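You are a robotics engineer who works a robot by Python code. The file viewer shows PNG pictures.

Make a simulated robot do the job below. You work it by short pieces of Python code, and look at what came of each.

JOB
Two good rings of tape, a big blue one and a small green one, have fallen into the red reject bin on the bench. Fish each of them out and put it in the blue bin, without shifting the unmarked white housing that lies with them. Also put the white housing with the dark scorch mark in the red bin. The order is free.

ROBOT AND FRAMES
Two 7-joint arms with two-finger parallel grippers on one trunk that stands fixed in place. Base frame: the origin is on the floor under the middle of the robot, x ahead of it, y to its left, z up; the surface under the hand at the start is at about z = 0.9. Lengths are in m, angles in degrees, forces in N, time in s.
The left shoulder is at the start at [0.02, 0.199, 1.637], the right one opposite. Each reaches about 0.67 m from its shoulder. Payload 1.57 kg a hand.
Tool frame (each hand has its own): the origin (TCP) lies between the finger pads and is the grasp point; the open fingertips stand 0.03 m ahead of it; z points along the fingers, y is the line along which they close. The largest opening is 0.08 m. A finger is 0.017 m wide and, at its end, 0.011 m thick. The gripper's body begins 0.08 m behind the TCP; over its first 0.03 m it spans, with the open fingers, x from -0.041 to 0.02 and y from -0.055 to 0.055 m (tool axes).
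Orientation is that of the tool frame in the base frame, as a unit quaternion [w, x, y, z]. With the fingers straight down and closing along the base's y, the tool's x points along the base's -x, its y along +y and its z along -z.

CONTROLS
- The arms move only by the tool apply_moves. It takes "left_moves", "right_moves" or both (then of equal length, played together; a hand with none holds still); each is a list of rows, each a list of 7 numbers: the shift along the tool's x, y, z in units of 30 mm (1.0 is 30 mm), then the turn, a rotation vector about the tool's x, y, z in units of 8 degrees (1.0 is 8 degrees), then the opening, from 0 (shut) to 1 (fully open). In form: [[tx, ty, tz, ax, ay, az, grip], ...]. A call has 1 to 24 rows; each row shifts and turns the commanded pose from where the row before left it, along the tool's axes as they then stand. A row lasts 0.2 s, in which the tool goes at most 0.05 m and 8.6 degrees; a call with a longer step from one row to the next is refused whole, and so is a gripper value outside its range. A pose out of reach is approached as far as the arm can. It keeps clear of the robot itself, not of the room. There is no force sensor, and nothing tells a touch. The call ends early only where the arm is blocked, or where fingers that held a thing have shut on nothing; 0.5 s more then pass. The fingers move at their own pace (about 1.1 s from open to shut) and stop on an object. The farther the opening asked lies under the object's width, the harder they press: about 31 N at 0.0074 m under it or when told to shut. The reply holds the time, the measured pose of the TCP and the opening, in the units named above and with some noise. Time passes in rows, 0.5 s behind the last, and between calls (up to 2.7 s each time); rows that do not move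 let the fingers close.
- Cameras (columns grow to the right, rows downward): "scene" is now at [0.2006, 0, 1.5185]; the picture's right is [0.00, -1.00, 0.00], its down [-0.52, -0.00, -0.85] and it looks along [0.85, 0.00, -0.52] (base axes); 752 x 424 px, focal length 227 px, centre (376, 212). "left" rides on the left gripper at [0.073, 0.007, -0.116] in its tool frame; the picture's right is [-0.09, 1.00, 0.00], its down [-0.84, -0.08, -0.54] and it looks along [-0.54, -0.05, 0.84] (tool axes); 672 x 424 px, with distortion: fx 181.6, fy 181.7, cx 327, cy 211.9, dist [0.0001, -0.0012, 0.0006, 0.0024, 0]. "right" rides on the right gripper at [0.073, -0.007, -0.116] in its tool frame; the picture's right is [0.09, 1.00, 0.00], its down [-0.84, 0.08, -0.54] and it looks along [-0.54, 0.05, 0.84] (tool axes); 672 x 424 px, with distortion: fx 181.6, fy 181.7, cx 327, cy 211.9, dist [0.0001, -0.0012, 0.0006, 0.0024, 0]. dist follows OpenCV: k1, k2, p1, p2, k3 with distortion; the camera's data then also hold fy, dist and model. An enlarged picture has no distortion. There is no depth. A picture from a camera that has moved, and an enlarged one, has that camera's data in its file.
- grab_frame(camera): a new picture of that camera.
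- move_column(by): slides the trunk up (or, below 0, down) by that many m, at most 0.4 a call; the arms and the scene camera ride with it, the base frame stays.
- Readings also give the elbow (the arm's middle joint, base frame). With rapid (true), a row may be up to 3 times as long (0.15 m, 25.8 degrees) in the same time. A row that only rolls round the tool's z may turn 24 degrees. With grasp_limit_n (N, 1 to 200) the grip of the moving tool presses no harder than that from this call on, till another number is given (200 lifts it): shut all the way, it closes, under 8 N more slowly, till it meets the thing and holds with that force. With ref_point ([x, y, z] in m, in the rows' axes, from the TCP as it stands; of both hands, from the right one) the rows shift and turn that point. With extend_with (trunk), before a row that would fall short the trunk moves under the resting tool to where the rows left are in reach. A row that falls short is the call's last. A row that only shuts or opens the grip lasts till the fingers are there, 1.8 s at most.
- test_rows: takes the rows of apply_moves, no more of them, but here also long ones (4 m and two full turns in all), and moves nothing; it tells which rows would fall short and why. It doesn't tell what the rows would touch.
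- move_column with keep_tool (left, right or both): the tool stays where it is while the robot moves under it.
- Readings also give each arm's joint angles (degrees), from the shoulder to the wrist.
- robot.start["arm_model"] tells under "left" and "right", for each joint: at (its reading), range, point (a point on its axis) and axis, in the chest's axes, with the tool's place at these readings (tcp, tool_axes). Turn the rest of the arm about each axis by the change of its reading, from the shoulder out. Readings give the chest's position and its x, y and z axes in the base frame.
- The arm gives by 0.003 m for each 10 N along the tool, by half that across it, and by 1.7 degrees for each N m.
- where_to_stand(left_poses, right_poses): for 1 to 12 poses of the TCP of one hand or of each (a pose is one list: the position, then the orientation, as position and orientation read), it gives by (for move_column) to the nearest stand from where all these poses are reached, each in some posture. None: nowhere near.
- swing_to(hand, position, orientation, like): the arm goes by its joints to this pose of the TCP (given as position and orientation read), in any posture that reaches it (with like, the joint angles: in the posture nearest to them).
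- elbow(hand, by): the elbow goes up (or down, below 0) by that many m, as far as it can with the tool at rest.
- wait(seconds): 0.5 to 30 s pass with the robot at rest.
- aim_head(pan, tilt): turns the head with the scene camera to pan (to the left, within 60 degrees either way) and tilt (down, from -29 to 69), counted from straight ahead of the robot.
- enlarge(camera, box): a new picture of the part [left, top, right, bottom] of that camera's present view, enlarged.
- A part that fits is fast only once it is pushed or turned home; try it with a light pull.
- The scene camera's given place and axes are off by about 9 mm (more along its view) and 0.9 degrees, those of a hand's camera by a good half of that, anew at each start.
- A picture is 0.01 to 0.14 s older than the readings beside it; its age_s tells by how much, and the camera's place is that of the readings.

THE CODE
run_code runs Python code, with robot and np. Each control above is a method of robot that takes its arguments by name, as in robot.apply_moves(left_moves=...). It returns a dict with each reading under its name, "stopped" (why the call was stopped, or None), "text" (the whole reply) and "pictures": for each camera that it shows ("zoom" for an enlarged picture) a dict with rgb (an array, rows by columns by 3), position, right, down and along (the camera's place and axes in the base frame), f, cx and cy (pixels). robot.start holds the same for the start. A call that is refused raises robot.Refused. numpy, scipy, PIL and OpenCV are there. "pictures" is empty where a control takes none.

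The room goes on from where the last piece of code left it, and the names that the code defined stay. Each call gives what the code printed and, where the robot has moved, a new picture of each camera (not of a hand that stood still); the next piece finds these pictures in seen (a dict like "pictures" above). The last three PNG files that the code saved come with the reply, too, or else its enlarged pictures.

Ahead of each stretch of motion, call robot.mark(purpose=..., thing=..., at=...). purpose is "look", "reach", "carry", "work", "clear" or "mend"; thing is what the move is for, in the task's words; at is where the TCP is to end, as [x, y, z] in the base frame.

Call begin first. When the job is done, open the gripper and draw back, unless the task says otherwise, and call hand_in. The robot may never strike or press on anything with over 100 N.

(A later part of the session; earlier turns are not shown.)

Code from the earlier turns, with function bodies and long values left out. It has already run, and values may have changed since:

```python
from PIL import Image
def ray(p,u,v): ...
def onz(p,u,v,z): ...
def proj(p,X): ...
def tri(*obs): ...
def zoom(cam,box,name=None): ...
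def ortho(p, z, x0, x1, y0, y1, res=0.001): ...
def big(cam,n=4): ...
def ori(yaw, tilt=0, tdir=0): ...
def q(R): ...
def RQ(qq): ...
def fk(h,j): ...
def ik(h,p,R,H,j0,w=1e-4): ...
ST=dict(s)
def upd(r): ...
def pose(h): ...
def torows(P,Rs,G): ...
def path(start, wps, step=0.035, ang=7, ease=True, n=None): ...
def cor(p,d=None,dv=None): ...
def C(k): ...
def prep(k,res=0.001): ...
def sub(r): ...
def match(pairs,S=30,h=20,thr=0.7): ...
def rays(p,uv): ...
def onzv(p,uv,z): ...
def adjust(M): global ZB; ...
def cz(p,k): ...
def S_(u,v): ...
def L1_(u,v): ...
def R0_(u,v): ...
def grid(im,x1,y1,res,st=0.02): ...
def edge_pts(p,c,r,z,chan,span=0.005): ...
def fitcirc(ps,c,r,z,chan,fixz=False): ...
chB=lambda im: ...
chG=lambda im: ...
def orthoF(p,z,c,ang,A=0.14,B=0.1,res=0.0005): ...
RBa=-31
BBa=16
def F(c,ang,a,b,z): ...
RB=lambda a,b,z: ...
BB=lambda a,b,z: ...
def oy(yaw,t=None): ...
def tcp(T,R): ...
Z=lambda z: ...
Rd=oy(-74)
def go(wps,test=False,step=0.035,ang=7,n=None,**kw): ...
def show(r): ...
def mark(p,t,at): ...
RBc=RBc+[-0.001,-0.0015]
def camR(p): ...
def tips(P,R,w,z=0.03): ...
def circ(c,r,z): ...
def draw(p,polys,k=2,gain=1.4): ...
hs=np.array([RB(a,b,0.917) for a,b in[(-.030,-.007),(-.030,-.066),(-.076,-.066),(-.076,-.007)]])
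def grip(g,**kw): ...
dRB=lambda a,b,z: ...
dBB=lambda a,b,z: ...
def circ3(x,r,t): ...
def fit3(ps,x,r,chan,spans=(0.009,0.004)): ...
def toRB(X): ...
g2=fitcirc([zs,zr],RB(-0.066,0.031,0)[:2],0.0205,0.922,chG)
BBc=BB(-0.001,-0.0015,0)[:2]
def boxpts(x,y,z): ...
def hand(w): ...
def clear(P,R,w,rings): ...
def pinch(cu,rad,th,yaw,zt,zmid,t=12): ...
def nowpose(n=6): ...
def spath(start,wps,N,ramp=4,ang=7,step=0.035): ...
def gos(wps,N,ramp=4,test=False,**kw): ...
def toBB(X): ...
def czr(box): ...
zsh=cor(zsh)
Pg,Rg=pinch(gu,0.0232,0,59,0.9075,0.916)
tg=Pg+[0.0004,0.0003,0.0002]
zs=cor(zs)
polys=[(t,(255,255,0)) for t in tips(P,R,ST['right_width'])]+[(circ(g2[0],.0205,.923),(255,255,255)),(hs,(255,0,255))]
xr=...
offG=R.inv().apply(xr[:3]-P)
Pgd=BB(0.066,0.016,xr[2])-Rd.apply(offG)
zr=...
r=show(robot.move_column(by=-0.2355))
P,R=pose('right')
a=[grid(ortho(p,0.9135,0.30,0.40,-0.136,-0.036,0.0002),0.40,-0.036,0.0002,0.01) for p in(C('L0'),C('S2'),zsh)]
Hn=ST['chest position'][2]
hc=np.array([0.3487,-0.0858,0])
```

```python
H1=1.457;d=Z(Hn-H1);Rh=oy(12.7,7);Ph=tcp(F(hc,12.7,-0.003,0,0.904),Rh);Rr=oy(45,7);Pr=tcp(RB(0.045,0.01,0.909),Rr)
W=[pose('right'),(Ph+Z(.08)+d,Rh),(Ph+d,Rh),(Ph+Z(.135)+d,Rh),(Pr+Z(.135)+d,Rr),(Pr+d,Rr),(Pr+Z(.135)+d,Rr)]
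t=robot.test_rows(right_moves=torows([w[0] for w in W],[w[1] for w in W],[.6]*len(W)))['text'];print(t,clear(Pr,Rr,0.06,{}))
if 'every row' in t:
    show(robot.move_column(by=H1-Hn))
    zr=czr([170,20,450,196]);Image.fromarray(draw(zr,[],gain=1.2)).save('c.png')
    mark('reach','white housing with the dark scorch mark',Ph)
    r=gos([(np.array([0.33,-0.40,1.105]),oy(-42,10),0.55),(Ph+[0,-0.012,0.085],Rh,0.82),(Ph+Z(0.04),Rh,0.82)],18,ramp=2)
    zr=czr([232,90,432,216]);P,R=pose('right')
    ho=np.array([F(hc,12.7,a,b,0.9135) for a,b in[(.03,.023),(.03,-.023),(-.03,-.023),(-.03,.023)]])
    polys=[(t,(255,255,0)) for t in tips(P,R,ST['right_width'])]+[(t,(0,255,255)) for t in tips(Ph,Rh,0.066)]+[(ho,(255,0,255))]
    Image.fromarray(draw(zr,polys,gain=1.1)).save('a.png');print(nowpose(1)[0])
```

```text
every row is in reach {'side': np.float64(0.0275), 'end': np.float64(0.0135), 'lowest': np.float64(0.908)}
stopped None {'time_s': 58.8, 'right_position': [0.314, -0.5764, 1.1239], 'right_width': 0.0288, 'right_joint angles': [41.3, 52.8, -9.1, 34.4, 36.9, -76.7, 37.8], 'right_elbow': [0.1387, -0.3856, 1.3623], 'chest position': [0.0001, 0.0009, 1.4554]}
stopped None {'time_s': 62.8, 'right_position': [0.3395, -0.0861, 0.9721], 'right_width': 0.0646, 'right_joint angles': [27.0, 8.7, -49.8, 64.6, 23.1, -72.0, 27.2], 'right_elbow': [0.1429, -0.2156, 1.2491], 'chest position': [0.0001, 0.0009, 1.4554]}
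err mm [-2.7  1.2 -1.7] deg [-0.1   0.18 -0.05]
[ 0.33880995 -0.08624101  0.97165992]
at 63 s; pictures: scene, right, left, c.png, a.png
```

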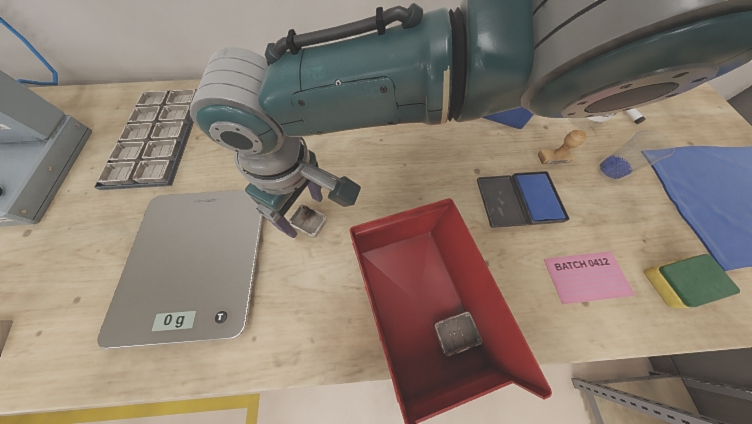

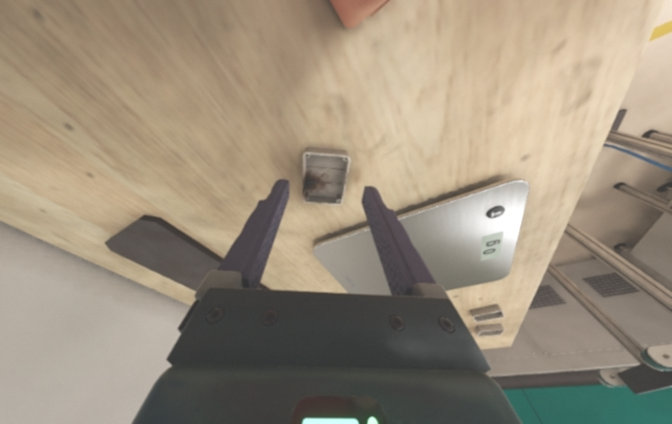

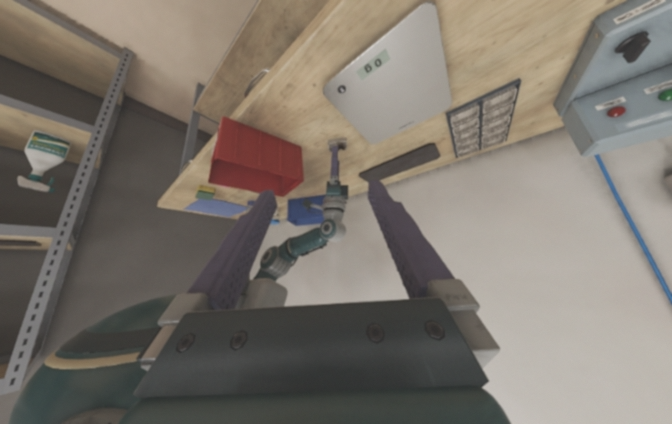

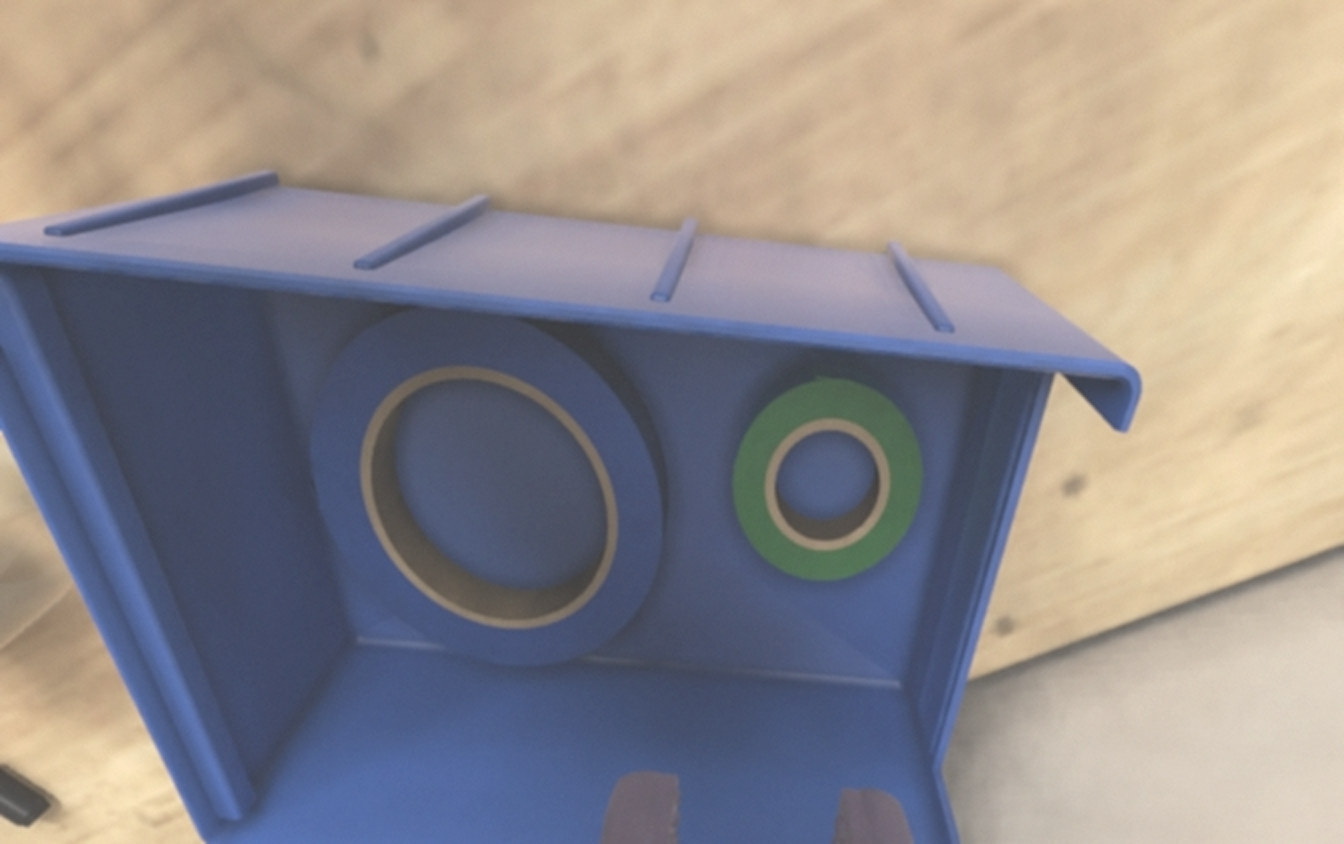

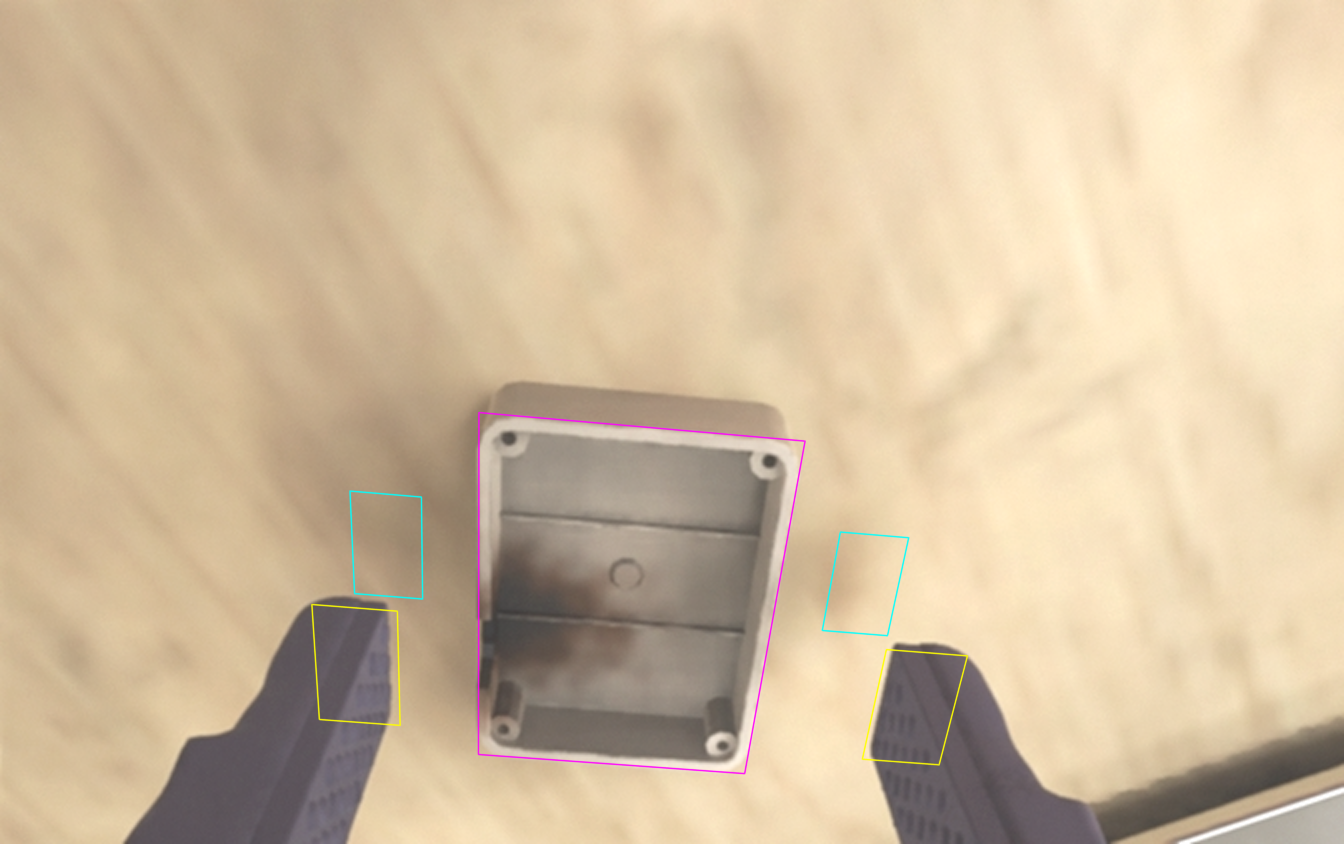

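```python
tg=Ph+[0.002,0.0,0.0]
mark('reach','white housing with the dark scorch mark',tg)
r=go([(tg,Rh,0.82)],n=3)
if r and not r['stopped']: grip(0.0,grasp_limit_n=20)
zr=czr([232,100,432,226]);P,R=pose('right');Pgrasp=(P,R)
Image.fromarray(draw(zr,[(ho,(255,0,255))],gain=1.0)).save('a.png')
zl=zoom('left',[270,125,400,207]);Image.fromarray(zl['rgb'][::-1,::-1]).save('b.png')
```

```text
stopped None {'time_s': 63.8, 'right_position': [0.3445, -0.0865, 0.9369], 'right_width': 0.0646, 'right_joint angles': [30.0, 2.5, -49.7, 44.7, 23.5, -59.6, 22.3], 'right_elbow': [0.1539, -0.1902, 1.2578], 'chest position': [0.0001, 0.0009, 1.4554]}
err mm [0.3 0.8 3.1] deg [ 0.01  0.19 -0.04]
stopped None {'time_s': 65.2, 'right_position': [0.3441, -0.0877, 0.936], 'right_width': 0.0452, 'right_joint angles': [29.9, 2.4, -49.7, 44.6, 23.5, -59.5, 22.3], 'right_elbow': [0.1539, -0.1902, 1.2578], 'chest position': [0.0001, 0.0009, 1.4554]}
at 65 s; pictures: scene, right, a.png, b.png
```

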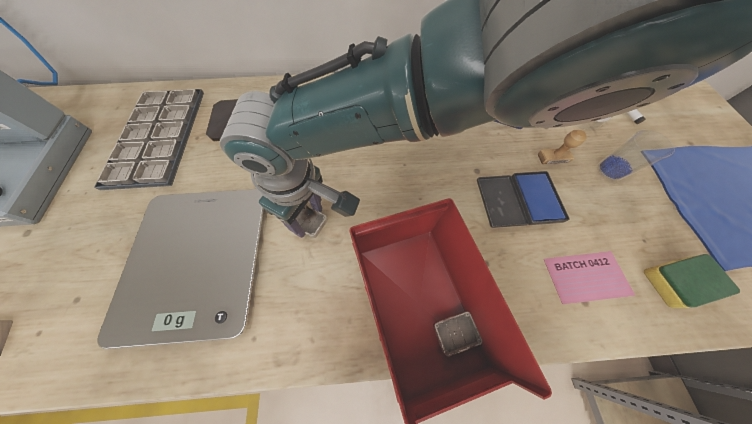

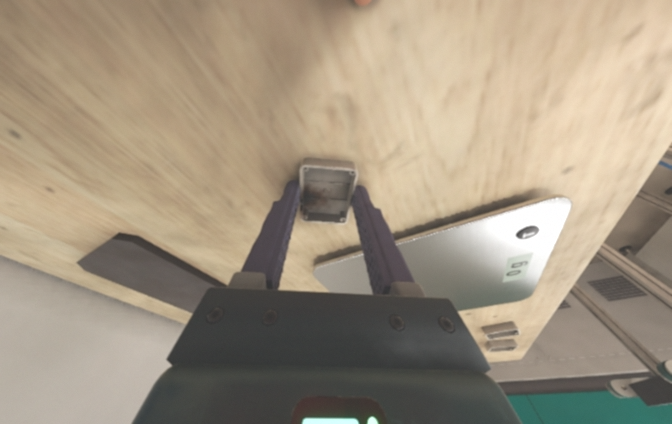

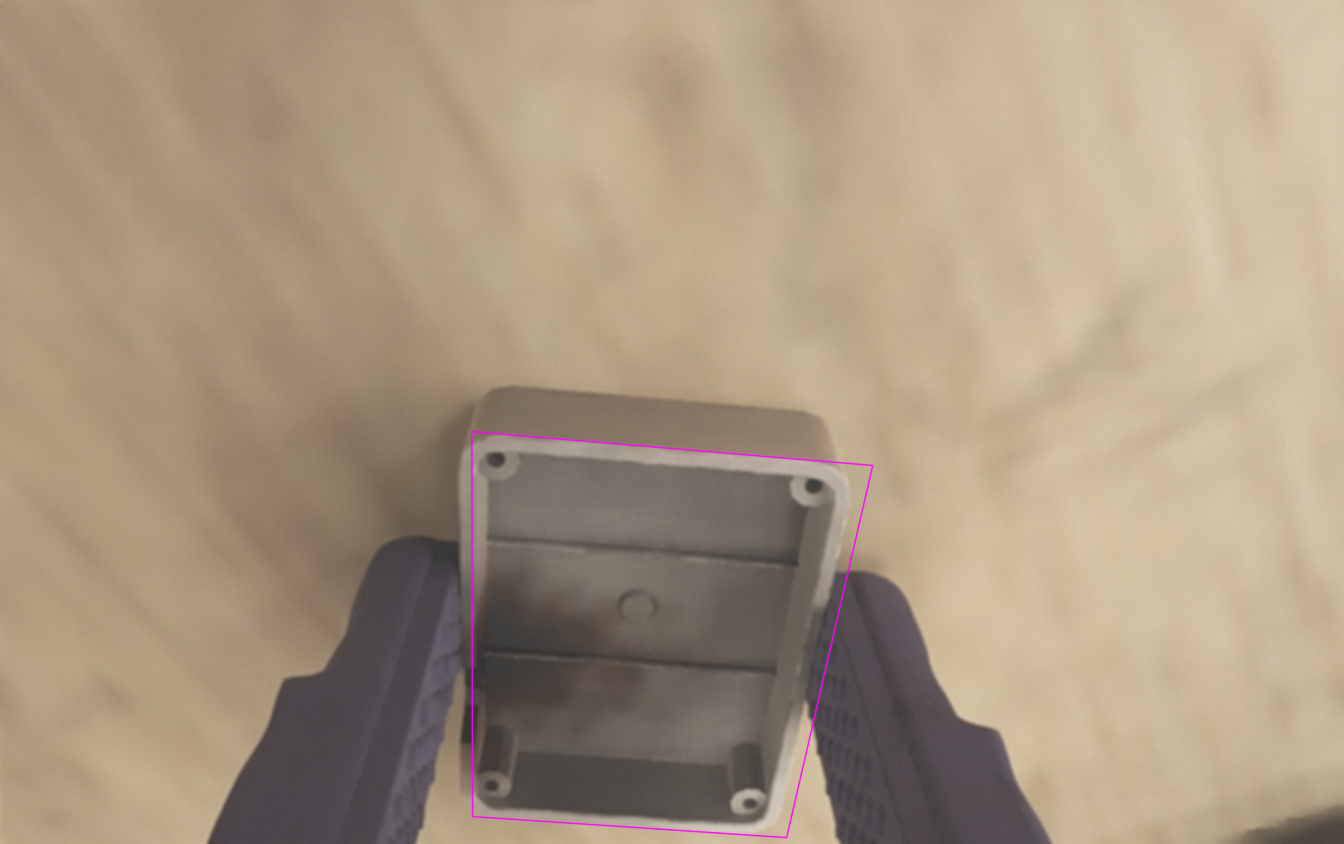

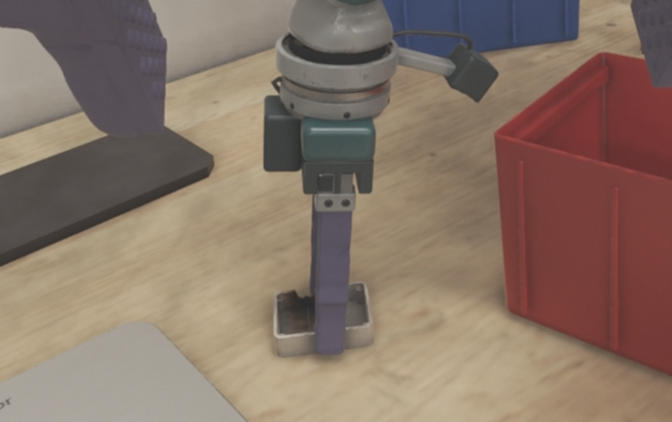

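```python
Rr=oy(50,7);Pr=tcp(RB(0.036,0.004,0.909),Rr);Pr[2]=0.9415
mark('carry','white housing with the dark scorch mark',Pr)
r=gos([(P+[-0.003,-0.006,0.09],Rh,0),(np.array([0.265,-0.155,1.09]),oy(35,7),0),(np.array([0.18,-0.15,1.088]),Rr,0),(Pr+Z(0.11),Rr,0),(Pr+Z(0.012),Rr,0)],22,ramp=3)
zs=zoom('scene',[330,230,560,380]);Image.fromarray(draw(zs,[],gain=1.6)).save('a.png')
zr=czr([212,100,452,251]);Image.fromarray(draw(zr,[],gain=1.2)).save('b.png');print(nowpose(1)[0])
```

```text
stopped None {'time_s': 70.0, 'right_position': [0.1342, -0.1261, 0.9528], 'right_width': 0.0451, 'right_joint angles': [-2.4, 38.1, -63.7, 108.0, 12.3, -65.6, 15.1], 'right_elbow': [0.0216, -0.327, 1.2535], 'chest position': [-0.0001, -0.0009, 1.4544]}
err mm [ 2.9 -2.4 -0.7] deg [ 0.19 -0.13  0.26]
[ 0.13222396 -0.12776702  0.9517012 ]
at 70 s; pictures: scene, right, a.png, b.png
```

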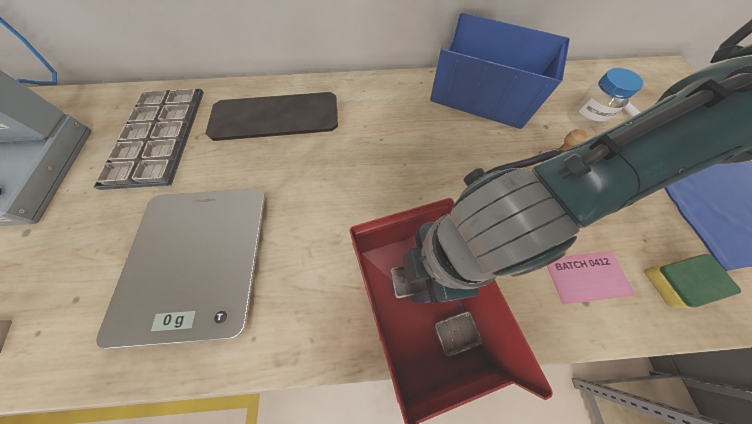

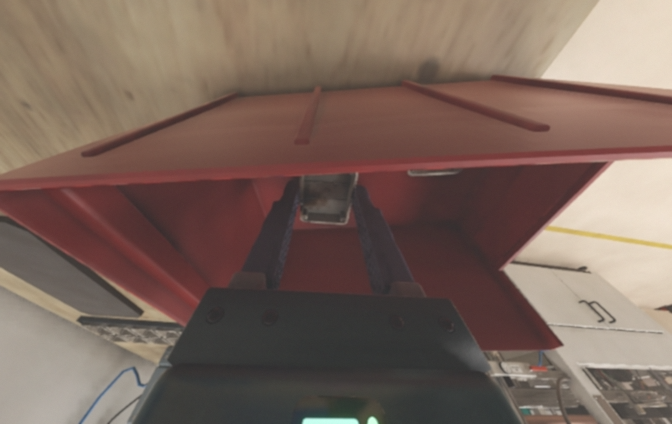

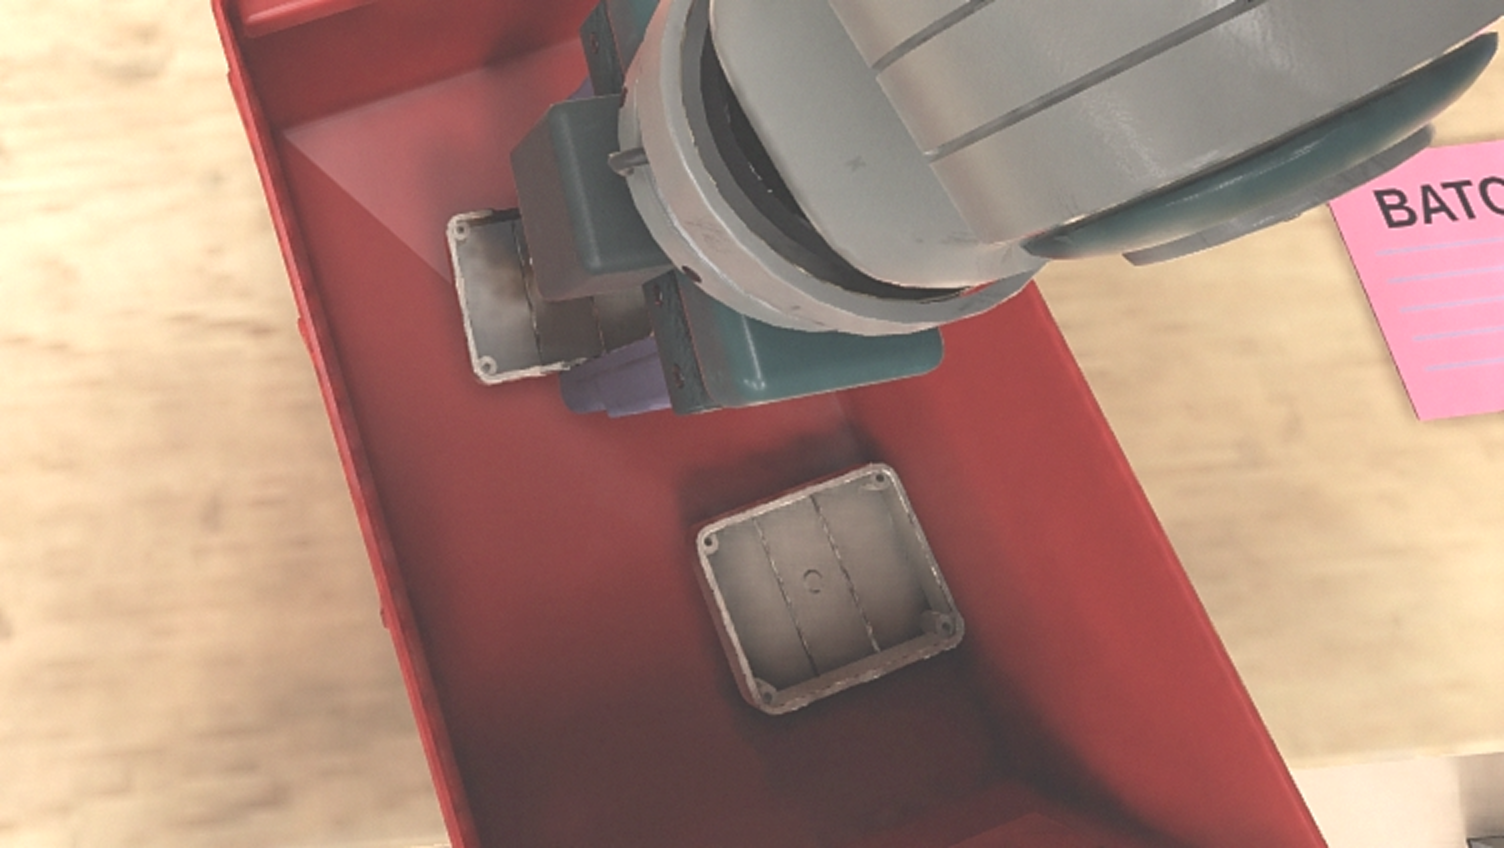

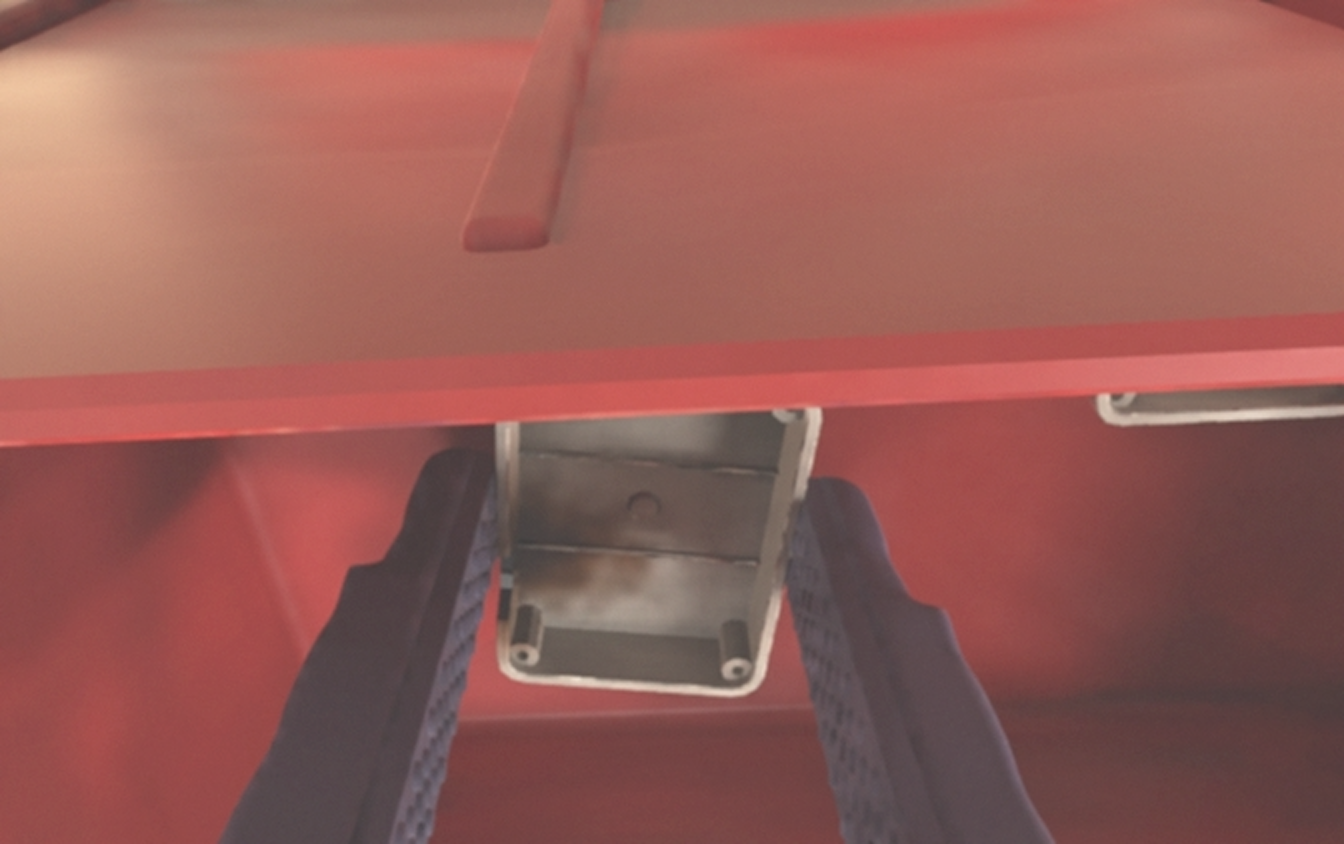

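```python
P,R=pose('right');tg=P-Z(0.0115)
mark('carry','white housing with the dark scorch mark',tg)
r=go([(tg,Rr,0)],n=3)
if r and not r['stopped']:
    end=np.array([0.24,-0.28,1.14])
    mark('clear','white housing with the dark scorch mark',end)
    grip(0.72)
    P,R=pose('right')
    r=gos([(P+Z(0.115),Rr,0.72),(np.array([0.165,-0.15,1.083]),Rr,0.75),(end,oy(25,3),1.0)],12,ramp=2)
zs=zoom('scene',[330,190,570,424]);zs['cam']='scene';zs=cor(zs)
Image.fromarray((np.hstack([orthoF(p,0.918,RBc,RBa,res=0.0004) for p in(C('S1'),zs)])*1.5).clip(0,255).astype(np.uint8)).save('a.png')
```

```text
stopped None {'time_s': 71.2, 'right_position': [0.1345, -0.1245, 0.9423], 'right_width': 0.0451, 'right_joint angles': [-2.0, 36.2, -63.8, 104.2, 12.2, -64.1, 14.8], 'right_elbow': [0.0257, -0.3216, 1.2471], 'chest position': [-0.0001, -0.0009, 1.4544]}
err mm [0.3 1.6 1. ] deg [-0.08  0.01 -0.36]
stopped None {'time_s': 72.2, 'right_position': [0.1345, -0.1247, 0.9423], 'right_width': 0.0573, 'right_joint angles': [-2.0, 36.2, -63.8, 104.2, 12.2, -64.1, 14.8], 'right_elbow': [0.0257, -0.3216, 1.2471], 'chest position': [-0.0001, -0.0009, 1.4544]}
stopped None {'time_s': 75.0, 'right_position': [0.2356, -0.2777, 1.1387], 'right_width': 0.0792, 'right_joint angles': [7.9, 72.6, -28.6, 129.0, 62.7, -83.0, 20.6], 'right_elbow': [0.0529, -0.423, 1.3793], 'chest position': [-0.0001, -0.0009, 1.4548]}
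err mm [-4.4  2.3 -1.3] deg [ 0.04 -0.04  0.18]
at 75 s; pictures: scene, right, a.png
```

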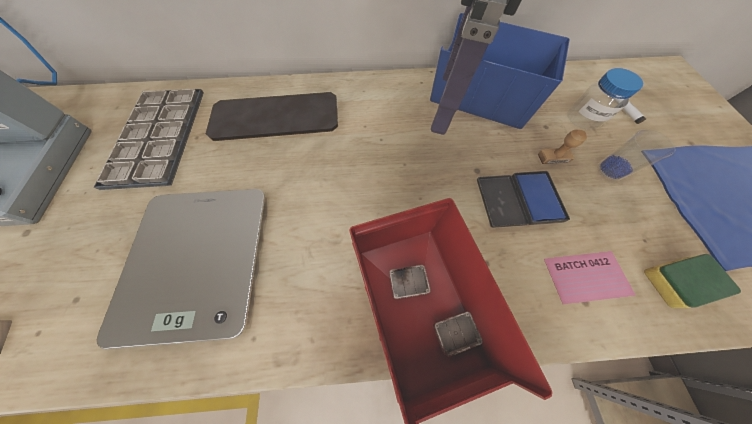

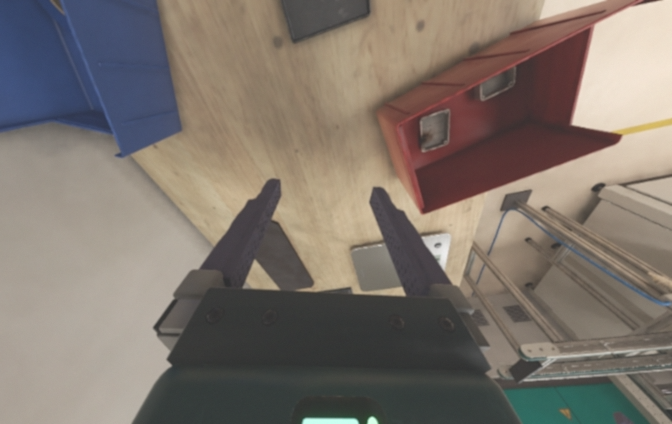

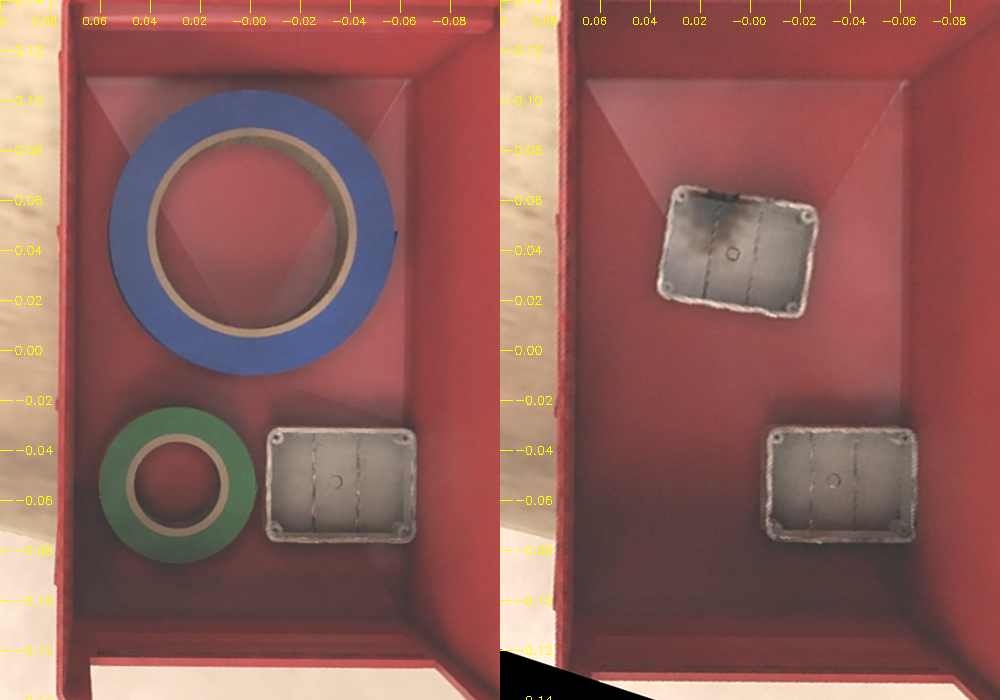

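Request:
hand_in()

```text
Handed in.
```

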